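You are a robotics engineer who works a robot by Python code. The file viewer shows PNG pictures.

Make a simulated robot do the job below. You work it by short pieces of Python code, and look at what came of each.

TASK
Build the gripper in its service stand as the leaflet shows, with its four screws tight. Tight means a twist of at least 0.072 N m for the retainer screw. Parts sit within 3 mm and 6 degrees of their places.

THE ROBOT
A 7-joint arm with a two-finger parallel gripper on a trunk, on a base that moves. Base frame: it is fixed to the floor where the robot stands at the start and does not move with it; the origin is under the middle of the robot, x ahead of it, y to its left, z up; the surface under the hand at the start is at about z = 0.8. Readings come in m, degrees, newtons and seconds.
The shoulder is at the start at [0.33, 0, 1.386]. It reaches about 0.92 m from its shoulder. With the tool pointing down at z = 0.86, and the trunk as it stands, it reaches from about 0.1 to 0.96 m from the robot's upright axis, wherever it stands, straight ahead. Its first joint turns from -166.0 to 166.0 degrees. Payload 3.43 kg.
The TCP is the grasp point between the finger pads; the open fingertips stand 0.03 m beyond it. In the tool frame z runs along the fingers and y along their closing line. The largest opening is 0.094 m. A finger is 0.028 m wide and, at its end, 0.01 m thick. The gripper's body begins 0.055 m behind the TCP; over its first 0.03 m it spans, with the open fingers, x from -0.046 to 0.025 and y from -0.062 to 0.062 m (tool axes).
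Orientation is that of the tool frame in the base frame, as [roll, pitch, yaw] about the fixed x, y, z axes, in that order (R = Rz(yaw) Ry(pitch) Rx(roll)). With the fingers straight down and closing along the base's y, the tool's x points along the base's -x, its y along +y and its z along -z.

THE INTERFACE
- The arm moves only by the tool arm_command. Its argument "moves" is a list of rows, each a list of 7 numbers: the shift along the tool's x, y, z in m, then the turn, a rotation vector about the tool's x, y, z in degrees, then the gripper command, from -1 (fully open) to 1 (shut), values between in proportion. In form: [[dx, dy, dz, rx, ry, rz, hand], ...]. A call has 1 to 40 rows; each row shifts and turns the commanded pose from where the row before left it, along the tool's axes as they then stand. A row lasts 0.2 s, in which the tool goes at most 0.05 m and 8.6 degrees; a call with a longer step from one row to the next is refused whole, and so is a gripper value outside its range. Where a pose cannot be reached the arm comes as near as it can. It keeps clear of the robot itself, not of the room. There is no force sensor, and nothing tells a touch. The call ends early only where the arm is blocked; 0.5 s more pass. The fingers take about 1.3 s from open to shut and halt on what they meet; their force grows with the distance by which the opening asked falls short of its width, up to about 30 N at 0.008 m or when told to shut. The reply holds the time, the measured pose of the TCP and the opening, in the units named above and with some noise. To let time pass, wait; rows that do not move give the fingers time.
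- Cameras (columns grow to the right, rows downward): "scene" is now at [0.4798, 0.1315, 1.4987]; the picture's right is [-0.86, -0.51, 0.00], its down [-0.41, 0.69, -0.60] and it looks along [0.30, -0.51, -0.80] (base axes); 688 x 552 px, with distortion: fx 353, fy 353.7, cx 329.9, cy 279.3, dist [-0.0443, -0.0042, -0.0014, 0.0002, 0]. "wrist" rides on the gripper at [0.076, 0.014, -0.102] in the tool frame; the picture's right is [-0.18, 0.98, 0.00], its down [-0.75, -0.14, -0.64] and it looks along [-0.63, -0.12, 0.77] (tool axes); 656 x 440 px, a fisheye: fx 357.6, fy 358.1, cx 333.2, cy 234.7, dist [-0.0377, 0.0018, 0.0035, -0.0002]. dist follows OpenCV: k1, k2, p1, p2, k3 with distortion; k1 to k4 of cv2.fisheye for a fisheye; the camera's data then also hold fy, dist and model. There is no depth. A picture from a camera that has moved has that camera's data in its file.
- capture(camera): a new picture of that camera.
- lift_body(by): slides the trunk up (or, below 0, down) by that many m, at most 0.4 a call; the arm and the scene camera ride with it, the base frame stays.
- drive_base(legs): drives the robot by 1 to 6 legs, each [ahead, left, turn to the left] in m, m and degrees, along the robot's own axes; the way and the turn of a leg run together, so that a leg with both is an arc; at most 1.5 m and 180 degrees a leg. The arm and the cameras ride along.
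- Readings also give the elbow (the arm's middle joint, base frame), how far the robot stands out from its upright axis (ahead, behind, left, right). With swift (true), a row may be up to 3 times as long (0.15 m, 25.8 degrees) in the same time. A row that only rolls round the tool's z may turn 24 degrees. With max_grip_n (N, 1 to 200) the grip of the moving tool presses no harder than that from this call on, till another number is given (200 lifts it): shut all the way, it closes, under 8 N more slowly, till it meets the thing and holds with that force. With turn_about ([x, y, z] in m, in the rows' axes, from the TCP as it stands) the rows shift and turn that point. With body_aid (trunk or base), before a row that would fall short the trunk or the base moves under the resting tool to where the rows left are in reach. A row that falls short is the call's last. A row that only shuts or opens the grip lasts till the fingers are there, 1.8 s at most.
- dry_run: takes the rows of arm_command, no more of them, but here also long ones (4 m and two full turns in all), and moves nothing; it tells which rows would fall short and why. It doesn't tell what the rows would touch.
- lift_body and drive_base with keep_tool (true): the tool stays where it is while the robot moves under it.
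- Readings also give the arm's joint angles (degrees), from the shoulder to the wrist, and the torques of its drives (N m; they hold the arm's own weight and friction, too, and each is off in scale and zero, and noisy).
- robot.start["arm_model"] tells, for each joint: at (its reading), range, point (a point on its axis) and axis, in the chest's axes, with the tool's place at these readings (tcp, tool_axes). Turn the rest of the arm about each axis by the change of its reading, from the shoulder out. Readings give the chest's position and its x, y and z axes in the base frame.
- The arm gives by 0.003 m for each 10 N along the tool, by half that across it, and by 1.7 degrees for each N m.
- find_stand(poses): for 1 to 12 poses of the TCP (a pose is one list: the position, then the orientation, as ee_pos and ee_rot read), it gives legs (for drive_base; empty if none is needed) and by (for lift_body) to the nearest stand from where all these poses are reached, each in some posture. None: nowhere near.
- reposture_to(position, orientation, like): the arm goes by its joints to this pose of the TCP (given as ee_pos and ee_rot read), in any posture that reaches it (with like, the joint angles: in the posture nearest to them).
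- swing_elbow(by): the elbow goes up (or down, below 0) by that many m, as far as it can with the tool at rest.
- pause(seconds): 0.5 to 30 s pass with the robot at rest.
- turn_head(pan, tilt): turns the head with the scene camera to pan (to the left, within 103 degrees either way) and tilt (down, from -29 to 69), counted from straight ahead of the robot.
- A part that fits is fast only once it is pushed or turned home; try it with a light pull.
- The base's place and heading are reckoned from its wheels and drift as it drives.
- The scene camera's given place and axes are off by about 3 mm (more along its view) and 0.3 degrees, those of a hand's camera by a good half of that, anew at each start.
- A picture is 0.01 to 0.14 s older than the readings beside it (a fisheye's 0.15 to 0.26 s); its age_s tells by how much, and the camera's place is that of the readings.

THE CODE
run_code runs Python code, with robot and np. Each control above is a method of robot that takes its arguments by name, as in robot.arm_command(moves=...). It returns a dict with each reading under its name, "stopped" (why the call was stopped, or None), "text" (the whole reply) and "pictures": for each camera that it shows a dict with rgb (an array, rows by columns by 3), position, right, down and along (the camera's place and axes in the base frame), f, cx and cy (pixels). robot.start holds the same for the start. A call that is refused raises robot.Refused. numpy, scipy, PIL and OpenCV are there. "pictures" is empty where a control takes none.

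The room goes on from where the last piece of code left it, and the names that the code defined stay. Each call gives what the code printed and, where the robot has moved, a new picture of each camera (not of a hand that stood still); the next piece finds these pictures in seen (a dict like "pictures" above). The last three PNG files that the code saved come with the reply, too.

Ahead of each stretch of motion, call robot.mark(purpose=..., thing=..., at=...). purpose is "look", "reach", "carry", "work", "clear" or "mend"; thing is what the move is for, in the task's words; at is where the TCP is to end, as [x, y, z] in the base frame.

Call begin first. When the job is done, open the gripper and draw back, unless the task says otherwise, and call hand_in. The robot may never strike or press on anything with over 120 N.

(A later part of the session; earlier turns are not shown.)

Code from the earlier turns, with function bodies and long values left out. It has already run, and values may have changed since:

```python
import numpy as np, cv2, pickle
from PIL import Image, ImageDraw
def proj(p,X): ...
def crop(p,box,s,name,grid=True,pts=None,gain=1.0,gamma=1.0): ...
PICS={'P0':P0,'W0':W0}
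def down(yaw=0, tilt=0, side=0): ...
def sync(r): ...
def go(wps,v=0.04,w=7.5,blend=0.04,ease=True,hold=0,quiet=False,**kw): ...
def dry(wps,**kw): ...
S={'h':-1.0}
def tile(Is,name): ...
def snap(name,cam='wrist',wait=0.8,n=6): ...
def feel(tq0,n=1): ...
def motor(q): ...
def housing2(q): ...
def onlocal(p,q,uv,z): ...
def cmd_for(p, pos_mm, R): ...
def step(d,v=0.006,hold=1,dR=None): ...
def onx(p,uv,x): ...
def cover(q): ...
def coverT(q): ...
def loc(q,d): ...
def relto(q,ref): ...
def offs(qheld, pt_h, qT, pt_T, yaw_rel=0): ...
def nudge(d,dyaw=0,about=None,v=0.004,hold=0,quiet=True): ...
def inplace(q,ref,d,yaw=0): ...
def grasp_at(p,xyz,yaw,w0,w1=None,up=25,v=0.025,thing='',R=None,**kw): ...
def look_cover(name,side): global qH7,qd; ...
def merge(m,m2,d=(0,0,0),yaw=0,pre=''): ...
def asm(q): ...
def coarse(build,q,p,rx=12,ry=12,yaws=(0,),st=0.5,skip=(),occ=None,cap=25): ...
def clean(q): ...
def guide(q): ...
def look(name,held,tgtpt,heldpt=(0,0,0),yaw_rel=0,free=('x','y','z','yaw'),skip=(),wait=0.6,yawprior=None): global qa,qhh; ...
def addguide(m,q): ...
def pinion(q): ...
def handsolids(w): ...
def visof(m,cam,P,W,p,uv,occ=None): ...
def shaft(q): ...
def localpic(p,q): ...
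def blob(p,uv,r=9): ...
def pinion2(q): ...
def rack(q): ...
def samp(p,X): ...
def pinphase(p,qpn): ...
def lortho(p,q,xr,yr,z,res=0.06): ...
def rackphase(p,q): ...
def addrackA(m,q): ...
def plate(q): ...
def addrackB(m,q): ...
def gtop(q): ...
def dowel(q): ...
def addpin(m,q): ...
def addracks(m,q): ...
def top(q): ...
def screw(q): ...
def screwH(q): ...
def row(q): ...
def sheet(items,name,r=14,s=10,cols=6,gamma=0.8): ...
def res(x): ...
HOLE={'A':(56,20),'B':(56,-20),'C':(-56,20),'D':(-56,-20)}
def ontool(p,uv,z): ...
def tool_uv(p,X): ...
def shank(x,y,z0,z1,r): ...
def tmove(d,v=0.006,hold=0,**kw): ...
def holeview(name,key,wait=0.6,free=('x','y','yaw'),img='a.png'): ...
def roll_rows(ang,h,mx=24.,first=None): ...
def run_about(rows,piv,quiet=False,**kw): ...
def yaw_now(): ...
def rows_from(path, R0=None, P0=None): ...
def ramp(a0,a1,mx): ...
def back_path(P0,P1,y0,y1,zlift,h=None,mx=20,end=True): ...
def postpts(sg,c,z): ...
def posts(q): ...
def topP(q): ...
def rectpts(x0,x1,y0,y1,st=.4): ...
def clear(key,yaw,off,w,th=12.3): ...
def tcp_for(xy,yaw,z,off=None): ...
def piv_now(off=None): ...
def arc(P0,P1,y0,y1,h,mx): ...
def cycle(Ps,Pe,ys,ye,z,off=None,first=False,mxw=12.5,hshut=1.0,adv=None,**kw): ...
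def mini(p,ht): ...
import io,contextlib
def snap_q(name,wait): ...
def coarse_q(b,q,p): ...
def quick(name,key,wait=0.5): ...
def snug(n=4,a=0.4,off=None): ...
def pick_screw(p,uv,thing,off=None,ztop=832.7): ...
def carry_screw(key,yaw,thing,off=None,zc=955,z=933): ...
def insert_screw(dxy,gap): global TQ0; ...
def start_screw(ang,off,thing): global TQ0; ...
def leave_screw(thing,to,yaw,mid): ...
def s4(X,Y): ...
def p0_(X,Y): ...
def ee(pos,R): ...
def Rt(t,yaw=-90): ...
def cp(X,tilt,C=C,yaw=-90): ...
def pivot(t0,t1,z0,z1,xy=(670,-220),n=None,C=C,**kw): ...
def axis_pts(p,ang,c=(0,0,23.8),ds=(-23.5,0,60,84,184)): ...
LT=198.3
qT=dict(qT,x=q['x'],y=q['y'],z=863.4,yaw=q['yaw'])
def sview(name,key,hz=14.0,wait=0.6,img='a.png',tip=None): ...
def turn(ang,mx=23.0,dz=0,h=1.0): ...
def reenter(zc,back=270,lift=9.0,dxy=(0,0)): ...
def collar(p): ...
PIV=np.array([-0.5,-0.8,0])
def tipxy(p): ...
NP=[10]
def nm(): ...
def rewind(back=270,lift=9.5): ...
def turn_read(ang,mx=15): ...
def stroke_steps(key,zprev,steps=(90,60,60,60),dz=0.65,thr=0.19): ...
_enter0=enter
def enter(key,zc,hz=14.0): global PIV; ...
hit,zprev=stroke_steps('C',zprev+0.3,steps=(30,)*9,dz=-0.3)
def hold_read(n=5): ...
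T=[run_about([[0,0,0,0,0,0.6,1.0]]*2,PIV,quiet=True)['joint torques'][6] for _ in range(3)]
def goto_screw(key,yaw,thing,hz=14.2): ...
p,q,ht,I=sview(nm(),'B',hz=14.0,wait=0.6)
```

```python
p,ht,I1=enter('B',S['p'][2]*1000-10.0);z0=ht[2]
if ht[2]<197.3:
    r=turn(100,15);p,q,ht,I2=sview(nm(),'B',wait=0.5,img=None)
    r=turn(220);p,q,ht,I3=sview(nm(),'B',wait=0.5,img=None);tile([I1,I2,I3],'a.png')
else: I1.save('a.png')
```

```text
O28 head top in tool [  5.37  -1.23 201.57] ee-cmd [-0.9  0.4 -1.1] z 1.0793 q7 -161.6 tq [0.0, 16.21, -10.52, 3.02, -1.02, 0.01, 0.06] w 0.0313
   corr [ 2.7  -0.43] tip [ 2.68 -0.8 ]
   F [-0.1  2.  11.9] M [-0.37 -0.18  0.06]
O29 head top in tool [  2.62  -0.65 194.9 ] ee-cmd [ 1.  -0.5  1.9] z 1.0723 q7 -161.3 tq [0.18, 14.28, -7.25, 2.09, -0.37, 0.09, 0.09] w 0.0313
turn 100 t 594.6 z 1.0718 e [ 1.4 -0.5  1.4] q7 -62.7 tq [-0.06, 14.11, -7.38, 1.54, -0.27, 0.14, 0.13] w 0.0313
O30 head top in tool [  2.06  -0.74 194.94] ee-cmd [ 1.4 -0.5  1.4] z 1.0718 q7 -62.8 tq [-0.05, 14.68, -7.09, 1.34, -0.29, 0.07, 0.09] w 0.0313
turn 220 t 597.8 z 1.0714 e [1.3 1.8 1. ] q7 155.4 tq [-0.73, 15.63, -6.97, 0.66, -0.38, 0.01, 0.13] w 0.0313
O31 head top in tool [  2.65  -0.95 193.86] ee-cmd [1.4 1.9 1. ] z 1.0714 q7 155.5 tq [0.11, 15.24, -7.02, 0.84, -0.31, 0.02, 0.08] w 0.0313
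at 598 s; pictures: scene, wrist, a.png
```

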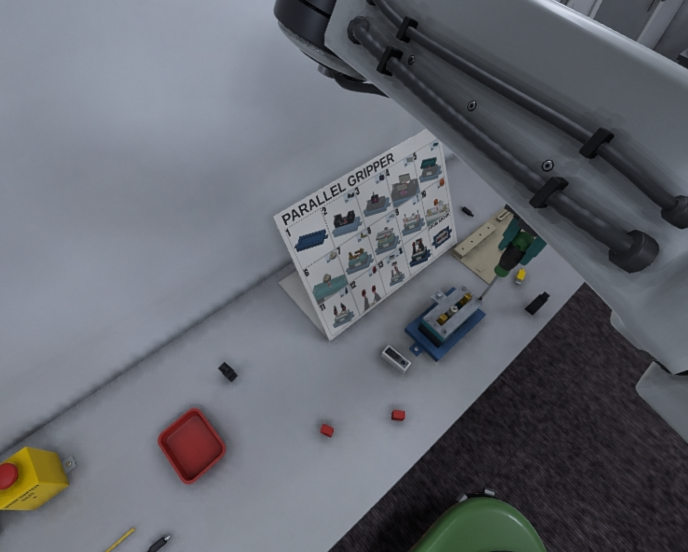

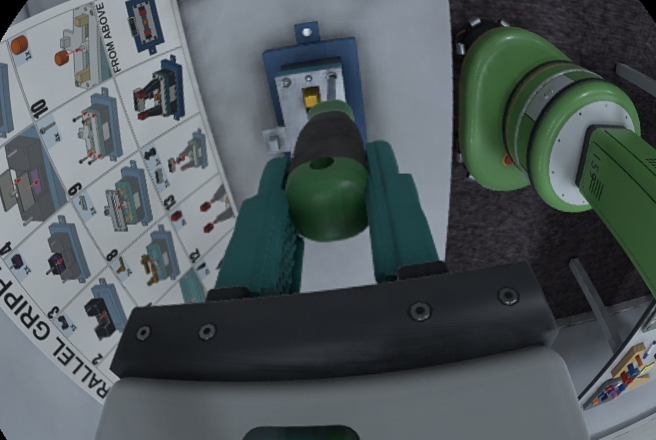

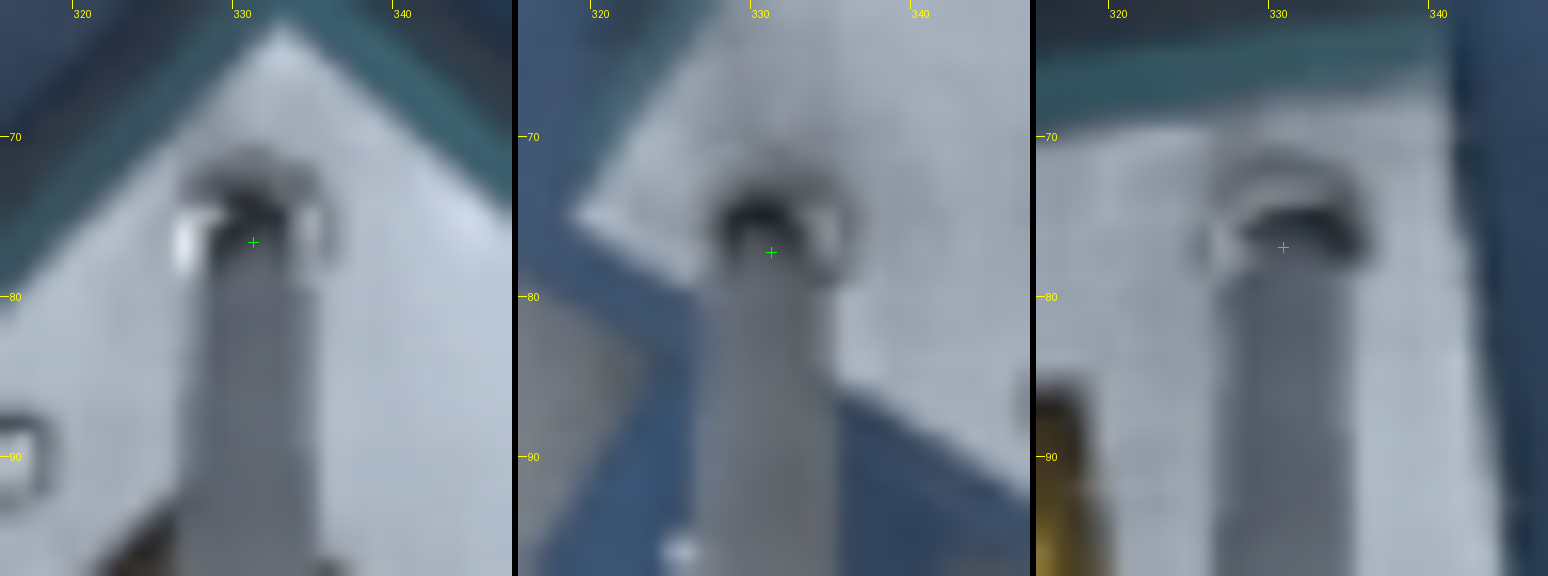

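```python
def run_down(key,zprev,n):
    zs=[];Is=[]
    for i in range(n):
        ez=(S['last']['ee_pos'][2]-S['p'][2])*1000
        zc=S['p'][2]*1000-0.6+np.clip(0.4*(ez-0.9),-0.5,0.5)
        rewind(lift=10.5)
        with contextlib.redirect_stdout(io.StringIO()) as f: p,ht,I=enter(key,zc)
        L=f.getvalue().split('\n');print(L[0][:52],L[1],L[2][:22],L[3][:52])
        if ht[2]>zprev+1.6 or np.abs(ht[:2]-tipxy(p)).max()>2.2: print('not engaged?');I.save('a.png');return None
        r=turn(270)
        with contextlib.redirect_stdout(io.StringIO()): p,q,ht,I=sview(nm(),key,wait=0.5,img=None)
        zprev=ht[2];zs.append(round(zprev,2));Is.append(I.resize((384,432)));print('   end',ht.round(2),S['last']['joint torques'][6])
        if r['stopped'] or (r['joint torques'][6]+S['last']['joint torques'][6])/2>0.18: print('torque up');break
    tile(Is,'a.png');print(zs);return zprev
zprev=run_down('B',ht[2],4)
```

```text
O32 head top in tool [  2.96  -0.75 200.93] ee-cmd [    corr [-0.05  0.05] tip [ 3.01 -0.8 ]    F [-0.3  0.5  7.1]  O33 head top in tool [  2.56  -0.67 193.87] ee-cmd [
turn 270 t 607.1 z 1.0707 e [0.9 1.2 0.9] q7 155.1 tq [-0.39, 14.96, -7.16, 0.57, -0.39, 0.02, 0.12] w 0.0313
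   end [  3.06  -0.92 192.75] 0.12
O35 head top in tool [  1.3   -0.51 201.86] ee-cmd [    corr [-2.21  0.29] tip [ 3.51 -0.8 ]    F [1.3 1.3 7. ] M [ O36 head top in tool [  2.99  -1.16 192.91] ee-cmd [
turn 270 t 616.2 z 1.0684 e [ 0.5 -0.6 -0.8] q7 155.8 tq [-0.6, 15.18, -6.85, 0.31, -0.26, -0.27, 0.08] w 0.0313
   end [  3.1   -0.72 191.51] 0.08
O38 head top in tool [  5.36  -1.32 199.04] ee-cmd [    corr [ 1.91 -0.52] tip [ 3.45 -0.8 ]    F [ 1.6  2.5 12. ]  O39 head top in tool [  2.86  -1.04 192.17] ee-cmd [
turn 270 t 625.6 z 1.0699 e [-0.5 -0.2  1.8] q7 155.1 tq [0.25, 15.5, -6.22, 0.2, -0.28, 0.13, 0.08] w 0.0313
   end [  3.77  -1.93 192.41] 0.05
O41 head top in tool [  3.01  -0.36 199.4 ] ee-cmd [    corr [-1.5   0.44] tip [ 4.51 -0.8 ]    F [ 1.2  2.6 10.4]  O42 head top in tool [  3.97  -1.9  191.65] ee-cmd [
turn 270 t 634.7 z 1.0676 e [-0.5  0.6 -0.3] q7 154.7 tq [-0.96, 15.84, -6.62, 0.77, -0.37, 0.11, 0.1] w 0.0313
   end [  4.03  -1.53 190.7 ] 0.09
[np.float64(192.75), np.float64(191.51), np.float64(192.41), np.float64(190.7)]
at 635 s; pictures: scene, wrist, a.png
```

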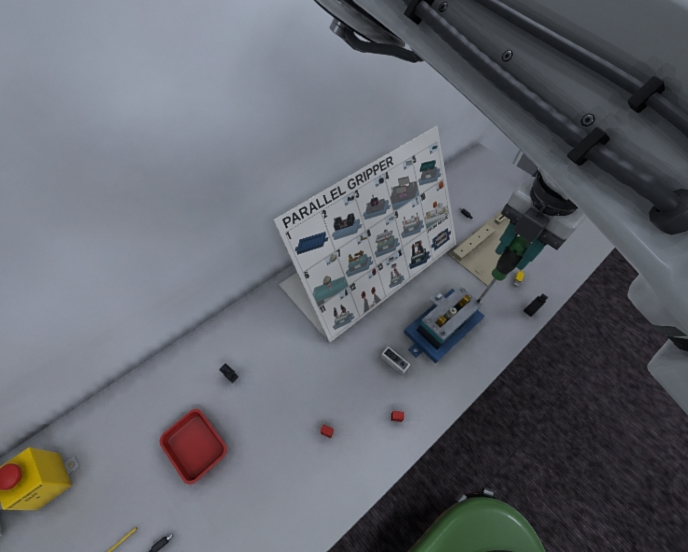

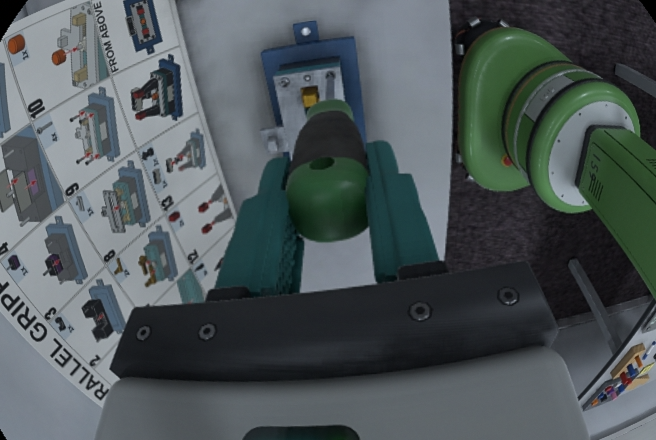

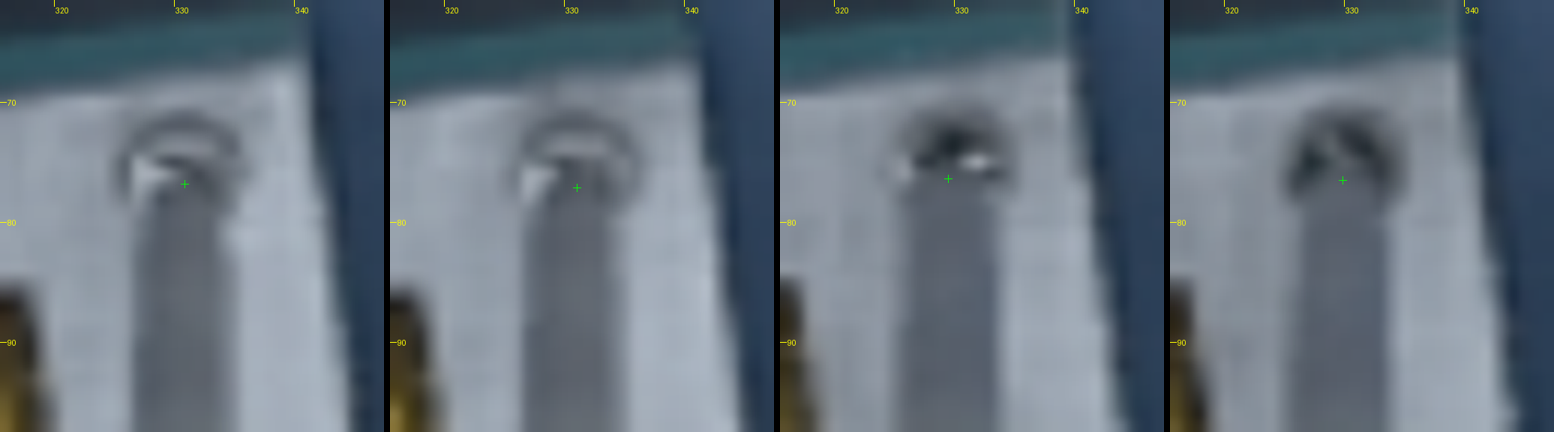

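```python
TIPY=[-1.5]
def tipxy(p): return np.array([-0.1-2.0*(collar(p)-101.45),TIPY[0]])
_ra=run_about
def run_about(rows,piv,quiet=False,**kw):
    try: return _ra(rows,piv,quiet,**kw)
    except robot.Refused as e:
        if kw.get('swift'): raise
        return _ra(rows,piv,quiet,swift=True,**kw)
def enter(key,zc,hz=14.0):
    global PIV
    out=_enter0(key,zc,hz);PIV=PIV-np.array([np.clip(0.4*PIV[0],-0.5,1.4),np.clip(0.4*(PIV[1]+0.5),-0.5,0.5),0]);return out
hit,zprev=stroke_steps('B',zprev+0.5,steps=(150,120),dz=0.7,thr=0.18)
if hit is False:
    hit,zprev=stroke_steps('B',zprev+0.5,steps=(60,45,45,30,30,30,30),dz=0.4,thr=0.205)
```

```text
O44 head top in tool [  3.1   -1.04 198.81] ee-cmd [ 0.9 -0.1 -3.1] z 1.0753 q7 -114.1 tq [-0.06, 18.05, -9.4, 0.86, -0.92, -0.05, 0.12] w 0.0313
   corr [-1.39  0.46] tip [ 4.49 -1.5 ]
   F [ 1.2  2.8 10.1] M [-0.17  0.54 -0.05]
O45 head top in tool [  3.84  -1.74 191.26] ee-cmd [ 0.6 -0.5  1.2] z 1.0684 q7 -113.4 tq [0.29, 16.16, -7.02, 0.5, -0.18, 0.25, 0.11] w 0.0313
  +150 z 1.0685 e [1.6 0.7 1.3] q7 35.0 tq7 0.04 w 0.0313 yaw err 0.1
  +120 z 1.0687 e [-0.6 -0.7  1.5] q7 155.1 tq7 0.11 w 0.0313 yaw err 0.1
O46 head top in tool [  3.71  -1.66 191.06] ee-cmd [-0.5 -0.7  1.5] z 1.0687 q7 155.1 tq [-0.66, 16.28, -6.35, -0.23, 0.08, -0.33, 0.09] w 0.0313
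turned 270 hit False
O47 head top in tool [  4.41  -1.46 198.46] ee-cmd [-0.4  0.8 -1.2] z 1.0765 q7 -113.5 tq [-0.08, 17.86, -9.06, 0.62, -0.88, -0.02, 0.1] w 0.0313
   corr [-0.16  0.04] tip [ 4.57 -1.5 ]
   F [0.  1.5 7.1] M [-0.02  0.4  -0.03]
O48 head top in tool [  3.93  -1.74 190.36] ee-cmd [1.  0.3 1.7] z 1.0685 q7 -113.0 tq [0.24, 16.99, -7.42, 0.07, -0.16, 0.25, 0.1] w 0.0313
  +60 z 1.0672 e [0.4 0.4 0.4] q7 -54.2 tq7 0.12 w 0.0313 yaw err 0.1
  +45 z 1.0684 e [2.  0.3 1.6] q7 -9.7 tq7 0.15 w 0.0313 yaw err 0.1
  +45 z 1.0692 e [ 0.5 -0.7  2.4] q7 34.8 tq7 0.14 w 0.0313 yaw err 0.1
  +30 z 1.0678 e [0.8 0.7 1. ] q7 64.6 tq7 0.14 w 0.0313 yaw err 0.0
  +30 z 1.067 e [ 0.3 -1.2  0.2] q7 94.6 tq7 0.18 w 0.0313 yaw err 0.4
  +30 z 1.0679 e [ 0.7 -1.1  1.1] q7 124.9 tq7 0.22 w 0.0313 yaw err 0.2
O49 head top in tool [  3.87  -1.37 189.88] ee-cmd [ 0.6 -1.   1.1] z 1.0679 q7 124.9 tq [-0.66, 16.88, -6.5, 0.33, -0.06, -0.32, 0.21] w 0.0313
turned 240 hit True
at 662 s; pictures: scene, wrist, a.png
```

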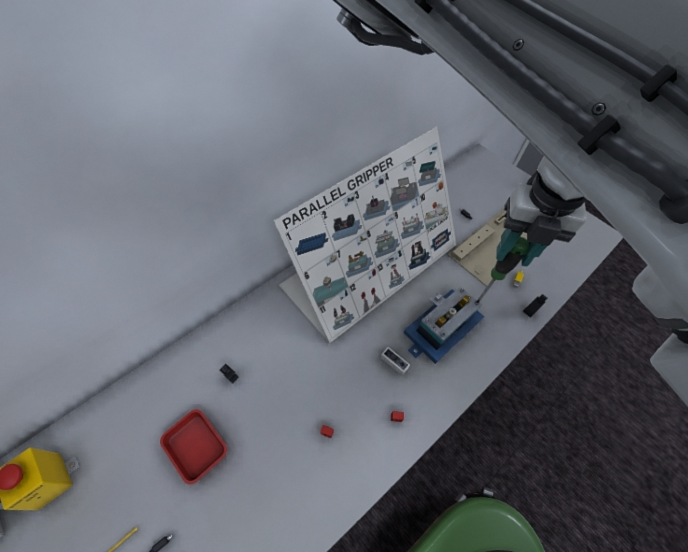

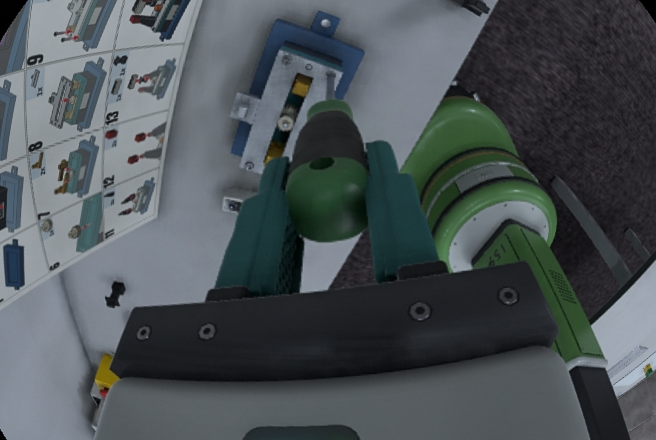

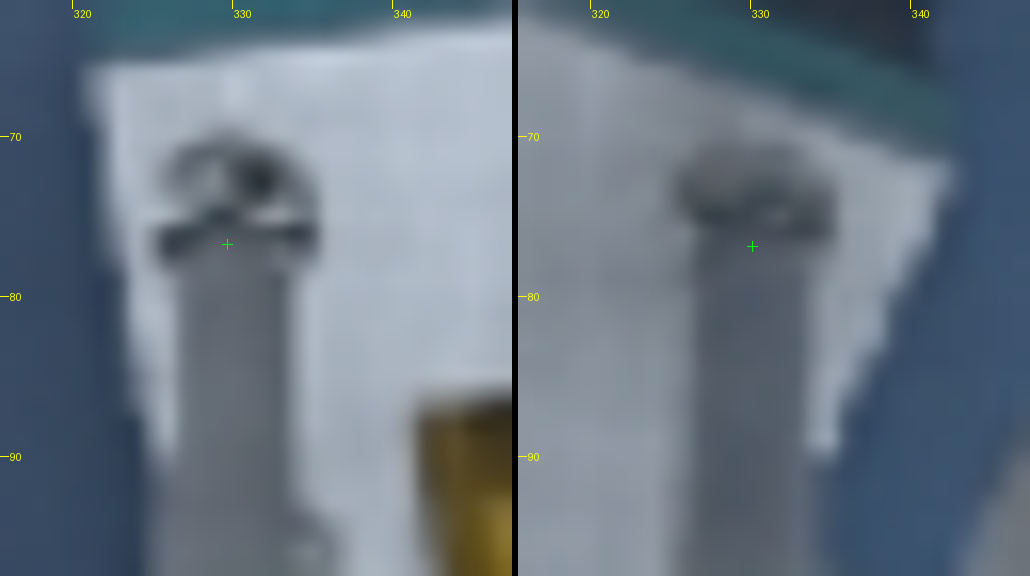

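```python
def confirm(target=0.222,maxadd=30):
    add=0
    while True:
        T=[run_about([[0,0,0,0,0,0.7,1.0]]*2,PIV,quiet=True)['joint torques'][6] for _ in range(3)];print('  slow',T,round(np.mean(T),3),'q7',S['last']['joint angles'][6])
        if np.mean(T)>=target or add>=maxadd or S['last']['joint angles'][6]>152: return np.mean(T)
        turn_read(14);add+=14
m=confirm()
if m>0.21:
    goto_screw('D',66,'third retainer screw')
    p,ht,I1=enter('D',S['p'][2]*1000-10.0);I1.save('a.png')
```

```text
slow [0.2, 0.19, 0.22] 0.203 q7 129.0
  +14 z 1.067 e [ 0.2 -0.3  0.2] q7 143.5 tq7 0.25 w 0.0313 yaw err -0.0
  slow [0.27, 0.24, 0.2] 0.237 q7 147.0
t 676.5 pos [0.7194, -0.6304, 1.0778] rot [179.6, 0.0, -114.2] w 0.0313 err mm [ 0.9  0.1 -2.6] deg [ 0.16  0.37 -0.2 ] stop None
   q [-20.6, 85.1, 110.1, 124.6, -74.4, -76.5, -171.5] tq [0.06, 14.57, -8.76, 2.96, -0.96, -0.08, 0.07]
O50 head top in tool [  4.66  -1.49 200.32] ee-cmd [ 0.8 -0.2 -2.9] z 1.0775 q7 -171.5 tq [-0.24, 14.89, -9.08, 3.17, -1.06, 0.0, 0.07] w 0.0313
   corr [0.38 0.01] tip [ 4.29 -1.5 ]
   F [-0.1  1.6  9.9] M [-0.56  0.14  0.03]
O51 head top in tool [  3.79  -1.55 193.48] ee-cmd [0.9 0.2 0.4] z 1.0708 q7 -171.2 tq [0.25, 13.44, -7.2, 2.2, -0.67, -0.26, 0.06] w 0.0313
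at 678 s; pictures: scene, wrist, a.png
```

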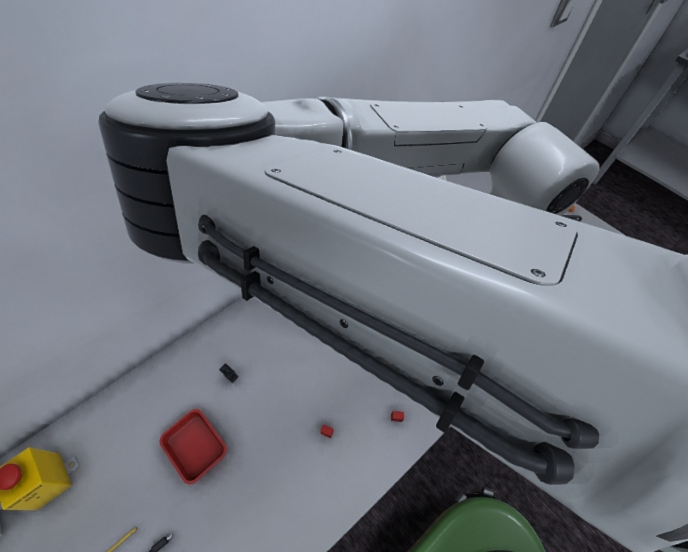

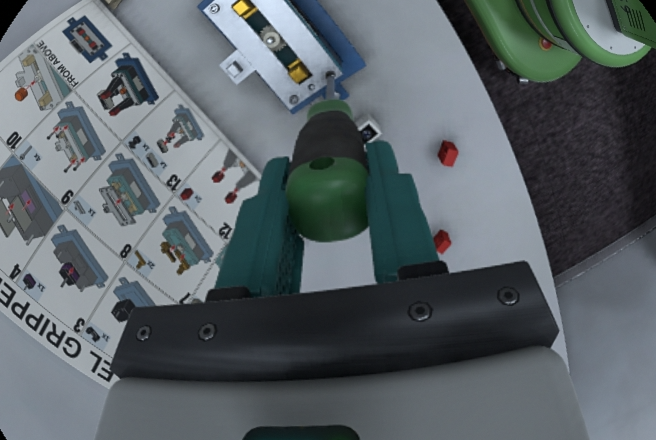

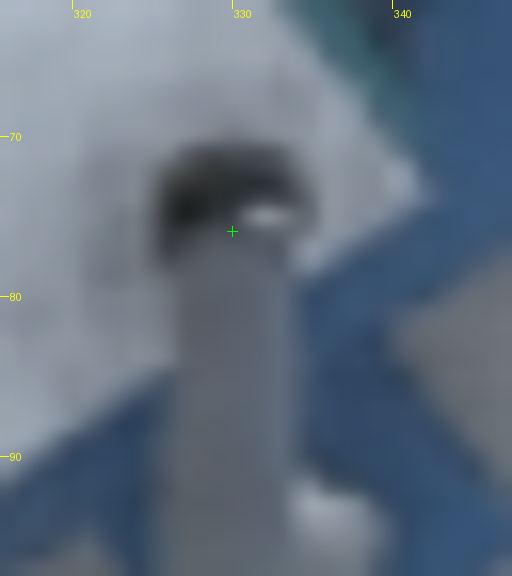

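```python
r=turn(100,15);r=turn(225);p,q,ht,I3=sview(nm(),'D',wait=0.5,img=None)
if ht[2]<195 and np.abs(ht[:2]-tipxy(p)).max()<2:
    zprev=run_down('D',ht[2]+0.4,4)
```

```text
turn 100 t 680.5 z 1.0707 e [-1.  -0.4  0.3] q7 -75.6 tq [0.13, 13.09, -6.61, 2.02, -0.65, 0.14, 0.07] w 0.0313
turn 225 t 683.2 z 1.0699 e [-0.9 -0.4 -0.5] q7 145.7 tq [-1.2, 14.36, -4.68, 0.26, -0.13, -0.29, 0.09] w 0.0313
O52 head top in tool [  3.73  -1.55 192.7 ] ee-cmd [-0.6 -0.4 -0.5] z 1.0699 q7 146.0 tq [-0.43, 14.22, -4.4, 0.51, -0.08, -0.41, 0.11] w 0.0313
O53 head top in tool [  4.01  -1.44 201.64] ee-cmd [    corr [-1.25  0.06] tip [ 5.26 -1.5 ]    F [-0.6 -0.3 11.3]  O54 head top in tool [  3.84  -1.46 192.9 ] ee-cmd [
turn 270 t 693.0 z 1.0699 e [ 0.4 -1.5  0.6] q7 145.9 tq [-0.21, 15.63, -5.67, 0.75, -0.44, -0.33, 0.12] w 0.0313
   end [  4.72  -1.56 192.54] 0.12
O56 head top in tool [  5.36  -0.86 199.77] ee-cmd [    corr [-0.26  0.64] tip [ 5.62 -1.5 ]    F [ 1.6  0.1 13.1]  O57 head top in tool [  3.91  -1.57 193.15] ee-cmd [
turn 270 t 702.1 z 1.0695 e [-0.2 -0.2  0.9] q7 146.5 tq [0.13, 14.57, -5.0, 0.78, -0.21, -0.29, 0.11] w 0.0313
   end [  4.84  -1.67 192.1 ] 0.08
O59 head top in tool [  5.95  -2.23 199.45] ee-cmd [    corr [-0.1  -0.73] tip [ 6.05 -1.5 ]    F [-0.2 -1.3 12.8]  O60 head top in tool [  4.42  -1.29 191.71] ee-cmd [
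turn 270 t 711.6 z 1.069 e [-0.4  0.9  1. ] q7 145.9 tq [-0.22, 14.37, -5.57, 1.08, -0.4, -0.24, 0.08] w 0.0313
   end [  5.45  -1.31 190.69] 0.15
O62 head top in tool [  5.6   -1.39 199.54] ee-cmd [    corr [-0.82  0.11] tip [ 6.41 -1.5 ]    F [ 0.2 -0.2 12.3]  O63 head top in tool [  4.88  -1.16 191.01] ee-cmd [
turn 270 t 720.8 z 1.0681 e [-0.1 -1.2  0.7] q7 146.2 tq [-0.4, 14.43, -4.47, 0.68, -0.19, -0.49, 0.13] w 0.0313
   end [  5.35  -1.41 190.99] 0.08
[np.float64(192.54), np.float64(192.1), np.float64(190.69), np.float64(190.99)]
at 721 s; pictures: scene, wrist, a.png
```

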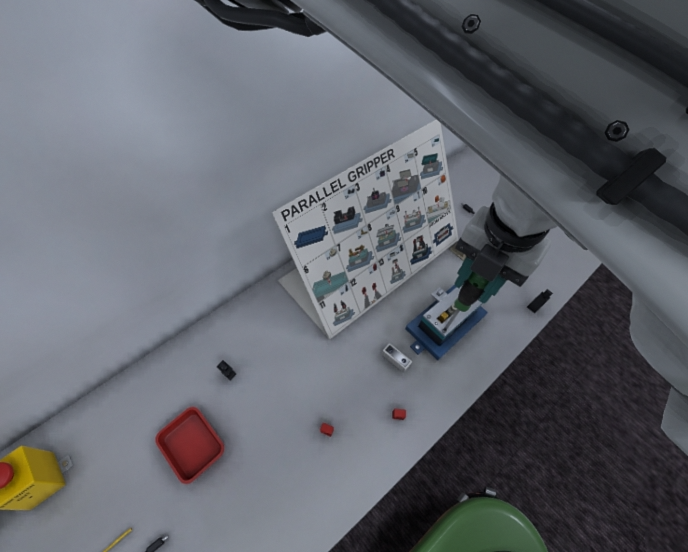

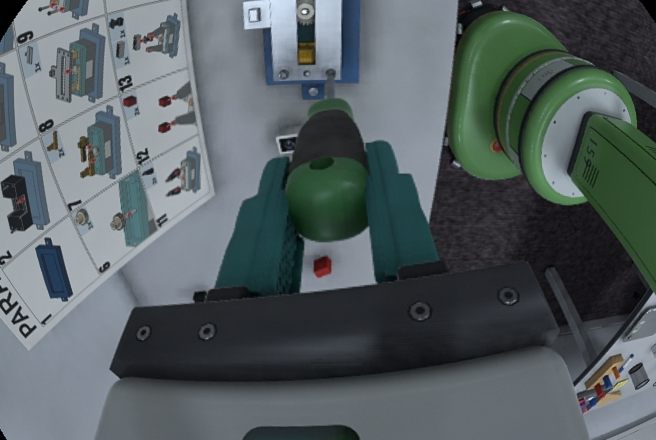

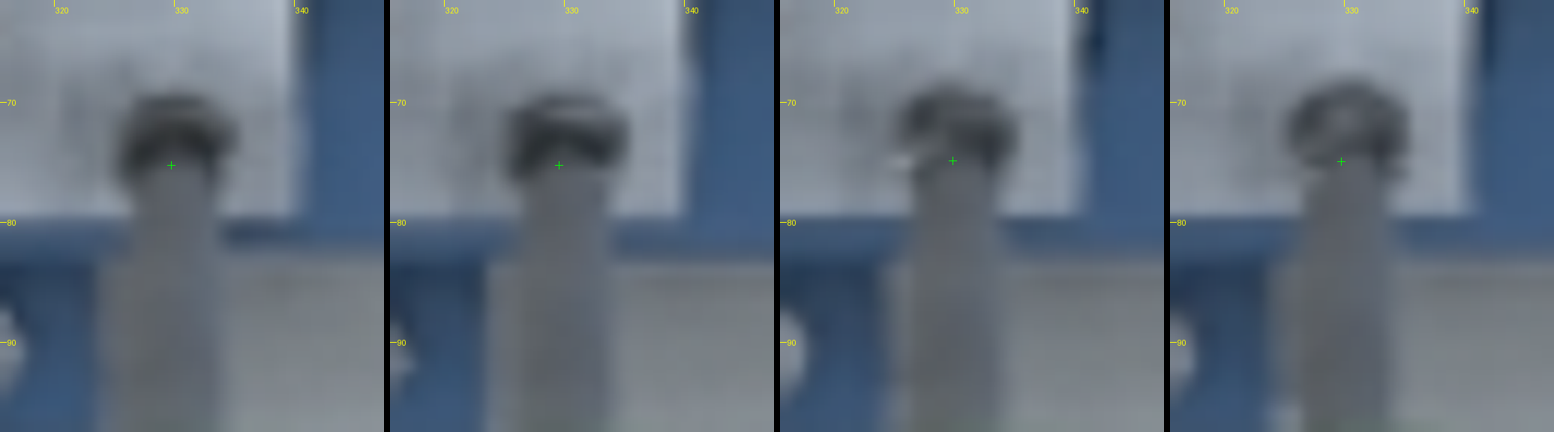

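```python
def tipxy(p): return np.array([-0.1-1.6*(collar(p)-101.45),TIPY[0]])
TIPY[0]=-1.4
hit,zprev=stroke_steps('D',zprev+0.5,steps=(150,120),dz=0.3,thr=0.18)
if hit is False:
    hit,zprev=stroke_steps('D',zprev+0.5,steps=(70,60,50,30,30,30),dz=0.4,thr=0.205)
```

```text
O65 head top in tool [  5.5   -1.46 198.32] ee-cmd [ 0.  -0.1 -2.5] z 1.0754 q7 -116.7 tq [-0.23, 15.49, -9.18, 2.41, -1.03, -0.03, 0.07] w 0.0313
   corr [-0.13 -0.06] tip [ 5.63 -1.4 ]
   F [ 0.9  2.4 14.2] M [-0.58  0.32 -0.04]
O66 head top in tool [  5.04  -1.22 191.19] ee-cmd [ 1.3 -1.3  1.3] z 1.0684 q7 -117.0 tq [0.01, 13.79, -6.17, 1.6, -0.24, -0.08, 0.09] w 0.0313
  +150 z 1.0676 e [-1.1 -0.5  0.5] q7 28.4 tq7 0.12 w 0.0313 yaw err 0.1
  +120 z 1.068 e [0.1 0.4 0.9] q7 147.9 tq7 0.08 w 0.0313 yaw err 0.2
O67 head top in tool [  5.53  -1.04 190.17] ee-cmd [-0.   0.5  0.9] z 1.068 q7 148.1 tq [-0.52, 13.96, -4.7, 0.28, 0.0, -0.35, 0.11] w 0.0313
turned 270 hit False
O68 head top in tool [  6.31  -2.13 197.66] ee-cmd [ 1.   0.4 -2.4] z 1.0752 q7 -116.7 tq [0.12, 15.19, -9.1, 2.45, -1.06, -0.04, 0.13] w 0.0313
   corr [ 0.62 -0.73] tip [ 5.69 -1.4 ]
   F [0.1 1.7 9.5] M [-0.36  0.19 -0.08]
O69 head top in tool [  4.79  -0.88 189.61] ee-cmd [ 0.3 -0.2  0.3] z 1.067 q7 -116.7 tq [-0.08, 14.05, -7.07, 1.84, -0.43, -0.02, 0.09] w 0.0313
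  +70 z 1.0678 e [-0.5  1.   1.1] q7 -48.8 tq7 0.22 w 0.0313 yaw err 0.2
O70 head top in tool [  4.74  -0.85 190.53] ee-cmd [-0.4  1.   1.1] z 1.0678 q7 -48.7 tq [-0.05, 13.54, -6.0, 1.34, -0.22, -0.05, 0.2] w 0.0313
turned 70 hit True
at 740 s; pictures: scene, wrist, a.png
```

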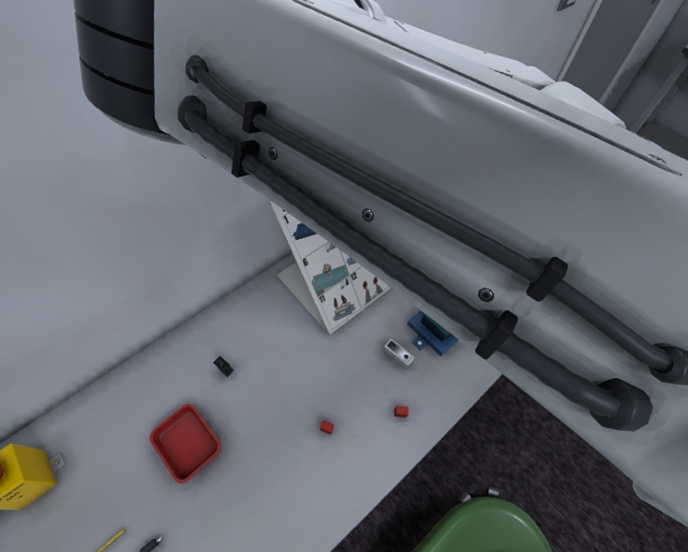

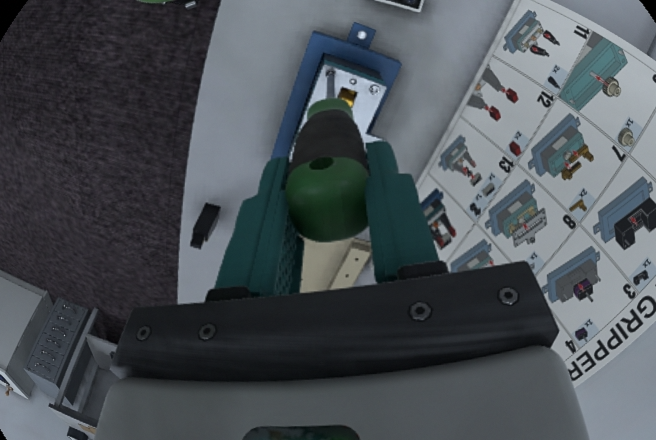

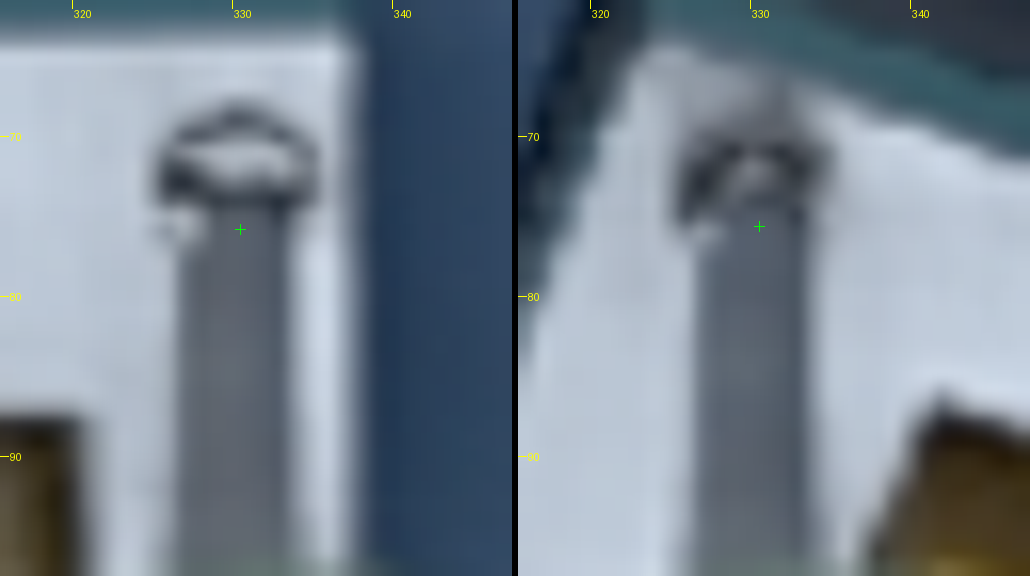

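```python
m=confirm(maxadd=45)
if m>0.21:
    TIPY[0]=-1.1
    goto_screw('A',30,'first retainer screw',hz=10.2)
    p,ht,I1=enter('A',S['p'][2]*1000-10.0);I1.save('a.png')
```

```text
slow [0.17, 0.17, 0.21] 0.183 q7 -44.5
  +14 z 1.0673 e [ 0.6 -1.1  0.6] q7 -31.2 tq7 0.22 w 0.0313 yaw err 0.4
  slow [0.23, 0.19, 0.26] 0.227 q7 -26.9
t 748.8 pos [0.7635, -0.7439, 1.0743] rot [-179.8, 0.3, -150.1] w 0.0313 err mm [ 0.8 -0.5 -2.1] deg [-0.02 -0.36 -0.1 ] stop None
   q [-3.5, 93.4, 107.6, 106.2, -88.1, -72.2, -131.3] tq [0.25, 17.81, -10.52, 0.9, -1.03, -0.11, 0.06]
O71 head top in tool [  6.34  -0.96 197.42] ee-cmd [ 1.  -0.6 -2. ] z 1.0744 q7 -131.2 tq [-0.31, 17.55, -10.55, 0.89, -1.02, -0.08, 0.1] w 0.0313
   corr [0.92 0.14] tip [ 5.41 -1.1 ]
   F [ 0.8  3.1 13.9] M [-0.42  0.18 -0.06]
O72 head top in tool [  5.38  -1.32 190.18] ee-cmd [0.9 0.3 0.9] z 1.0673 q7 -131.6 tq [0.39, 14.7, -6.51, 0.72, -0.34, 0.17, 0.11] w 0.0313
at 751 s; pictures: scene, wrist, a.png
```

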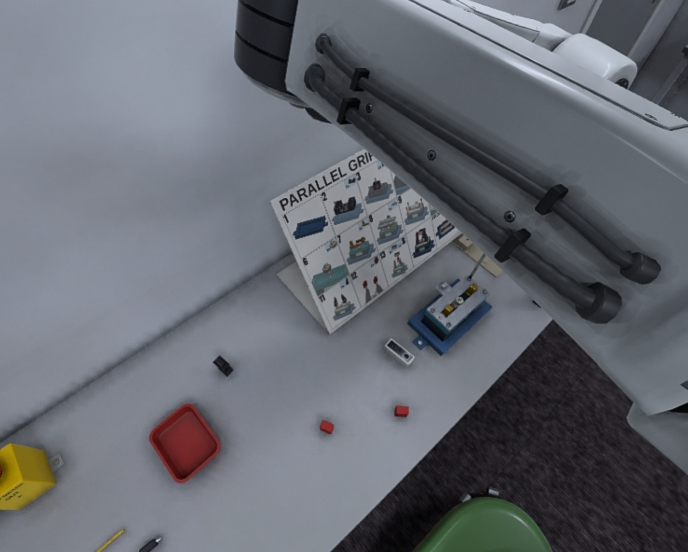

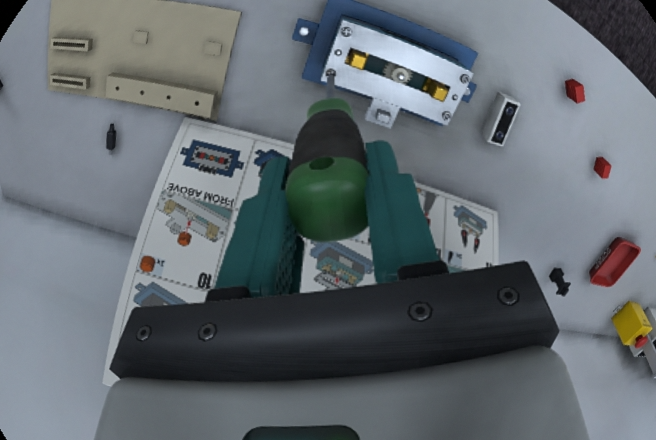

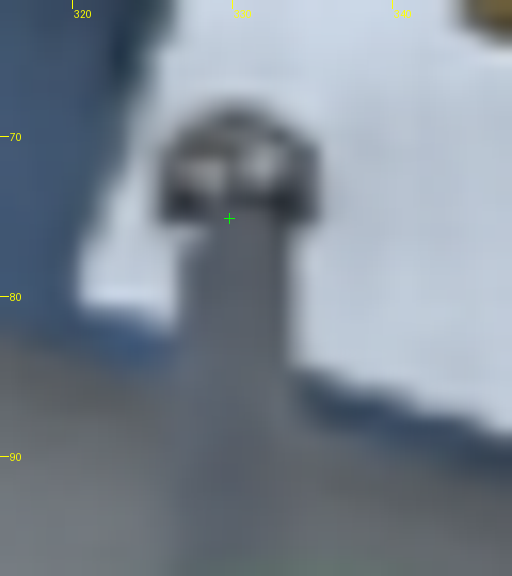

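```python
tot=0
for i in range(10):
    r=turn_read(25);tot+=25
    if r['joint torques'][6]>0.205: break
print(tot);m=confirm(maxadd=45)
p,q,ht,I=sview(nm(),'A',wait=0.5)
```

```text
+25 z 1.0682 e [ 0.  -1.9  1.8] q7 -106.9 tq7 0.11 w 0.0313 yaw err 0.3
  +25 z 1.0677 e [0.3 0.  1.3] q7 -81.7 tq7 0.26 w 0.0313 yaw err 0.4
50
  slow [0.26, 0.25, 0.29] 0.267 q7 -77.8
O73 head top in tool [  4.61  -1.16 190.5 ] ee-cmd [0.6 0.  1.3] z 1.0677 q7 -77.2 tq [0.3, 15.29, -7.11, 1.13, -0.55, 0.04, 0.22] w 0.0313
at 756 s; pictures: scene, wrist, a.png
```

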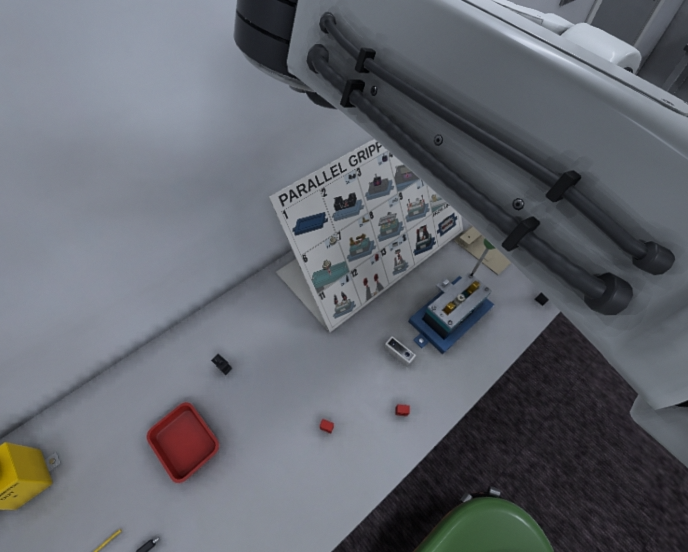

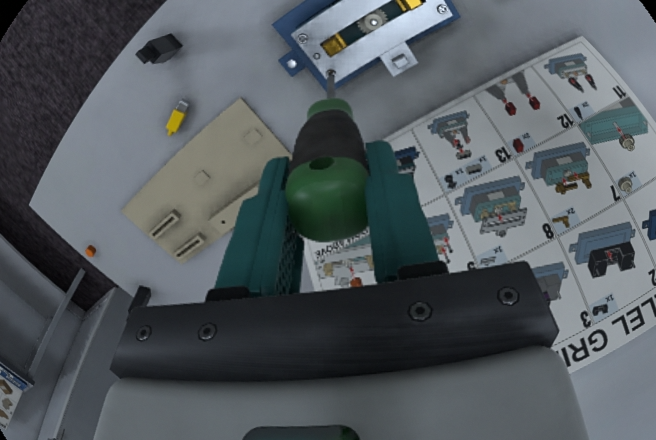

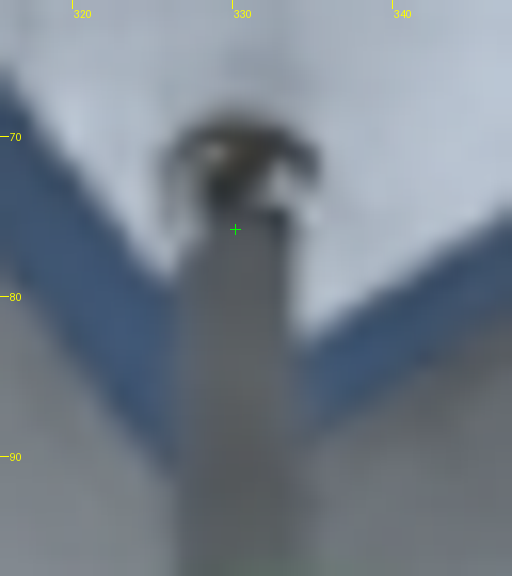

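```python
tp=np.r_[tipxy(PICS['O%d'%NP[0]]),LT];print(tp,yaw_now())
C2=np.array([2.3,0,16.0]);Ltip=np.linalg.norm(tp-C2);lean=np.degrees(np.arctan2(tp[0]-C2[0],tp[2]-C2[2]));print(Ltip,lean)
TIPW=np.array([633.5,279.0,799.5])
def laypose(el,tilt,tz=0.0,ty=0.0):
    X=TIPW+np.array([0,ty-Ltip*np.cos(np.radians(el)),tz+Ltip*np.sin(np.radians(el))]);return cp(X,tilt,C2)
el0=90-35-lean
p0=S['p'].copy()
wp=[(p0+[0,0,0.02],None),((0.755,-0.72,1.11),down(-30)),((0.70,-0.45,1.115),down(-70)),((0.65,-0.10,1.08),down(-90,-10)),laypose(el0,-35,45,-35),laypose(el0,-35,8)]
robot.mark(purpose='carry',thing='screwdriver',at=laypose(6,-15)[0].tolist())
dry(wp+[laypose(30,-25),laypose(6,-15)],v=0.045,w=7,blend=0.04)
go(wp,v=0.035,w=6,blend=0.04)
p=snap('Q1',wait=0.6);TQ0=np.array(S['last']['joint torques'])
crop(p,(230,0,430,260),4,'a.png',gamma=0.8,pts=[proj(p,TIPW/1000),tool_uv(p,tp)])
```

```text
[  5.31151077  -1.1        198.3       ] -24.200000000000003
182.32819090067082 0.9464134057377663
27 every row is in reach
t 758.7 pos [0.7191, -0.5393, 1.112] rot [180.0, -0.1, 123.6] w 0.0321 err mm [  85.6 -700.2  145.1] deg [-33.88 -10.23  32.54] stop stopped in row 9: the arm was blocked (arm near the robot's body); the commanded pose is now the measured one
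   q [-38.2, 99.8, 104.4, 136.8, -86.4, -73.2, -40.3] tq [0.4, 13.05, -8.58, 1.24, -0.95, 0.1, 0.08]
time: 758.7
ee_pos: [0.7191, -0.5393, 1.112]
ee_rot: [180.0, -0.1, 123.6]
width: 0.0321
joint angles: [-38.2, 99.8, 104.4, 136.8, -86.4, -73.2, -40.3]
joint torques: [0.4, 13.05, -8.58, 1.24, -0.95, 0.1, 0.08]
elbow: [0.7834, -0.232, 1.4149]
joints allow a turn about the tool's z of: [210.0, -130.0]
trunk travel left (down, up): [-0.556, 0.054]
robot x, y, heading: [0.148, -0.4395, 1.3]
stands out: [0.715, 0.45, 0.322, 0.342]
chest position: [0.4764, -0.4366, 1.3623]
chest axes: [[0.9998, 0.0205, 0.0001], [-0.0205, 0.9998, -0.0005], [-0.0001, 0.0005, 1.0]]
head pan, tilt: [-40.0, 58.0]
stopped in row 9: the arm was blocked (arm near the robot's body); the commanded pose is now the measured one
Q1 tool [ 720.5 -540.1 1111.8] [-1.7994e+02 -9.0000e-02  1.2358e+02] w 0.0321 | -cmd [ 1.4 -0.8 -0.2] [-0.04  0.04 -0.02] cam-ee [0.2 2.1 0. ] fk-tool [-0.8 -1.2 -0.7]
at 759 s; pictures: scene, wrist, a.png
```

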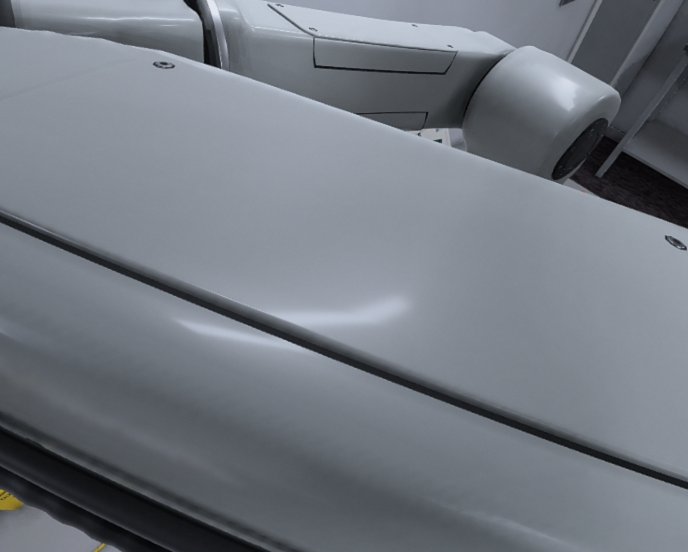

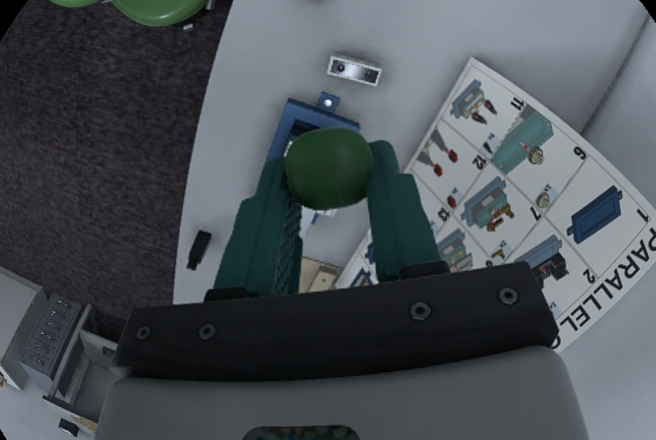

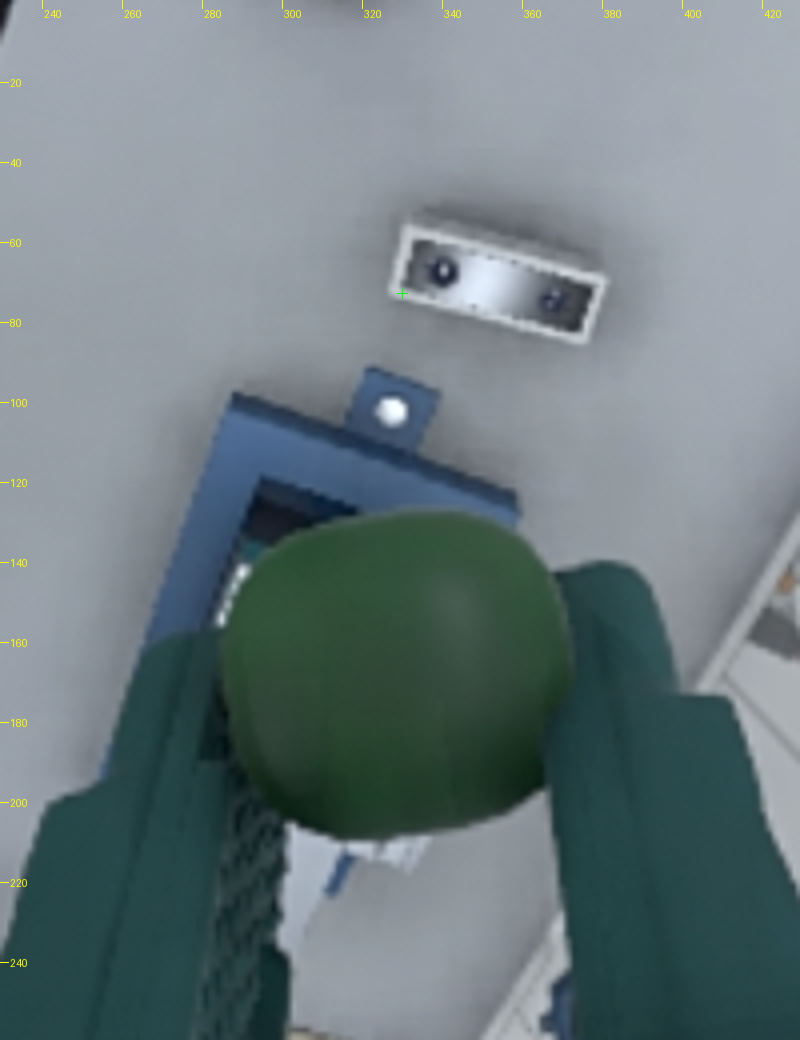

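```python
robot.mark(purpose='mend',thing='screwdriver',at=S['p'].tolist())
r=robot.swing_elbow(by=-0.17);print(r['text'])
p=snap('Q2',wait=0.6);Sc=snap('Q2s',cam='scene',wait=0);sync(S['last'])
Image.fromarray(Sc['rgb']).resize((1376,1104),Image.LANCZOS).save('a.png')
```

```text
time: 760.7
ee_pos: [0.7207, -0.5412, 1.112]
ee_rot: [-179.9, 0.0, 123.6]
width: 0.0321
joint angles: [-42.5, 71.8, 89.2, 137.0, -78.0, -103.7, -35.4]
joint torques: [0.29, 13.68, -7.96, 2.7, -0.97, -0.06, 0.06]
elbow: [0.7579, -0.2211, 1.2472]
trunk travel left (down, up): [-0.556, 0.054]
robot x, y, heading: [0.1481, -0.4397, 1.2]
stands out: [0.707, 0.45, 0.322, 0.342]
chest position: [0.4777, -0.4359, 1.3619]
chest axes: [[0.9998, 0.02, -0.0002], [-0.02, 0.9998, 0.0], [0.0002, 0.0, 1.0]]
head pan, tilt: [-40.0, 58.0]
Q2 tool [ 720.5 -540.2 1111.8] [-1.7994e+02 -3.0000e-02  1.2358e+02] w 0.0321 | -cmd [ 1.4 -0.9 -0.2] [-0.1   0.01 -0.02] cam-ee [ 0.3  2.1 -0.1] fk-tool [-0.1 -0.1  0.3]
at 761 s; pictures: scene, wrist, a.png
```

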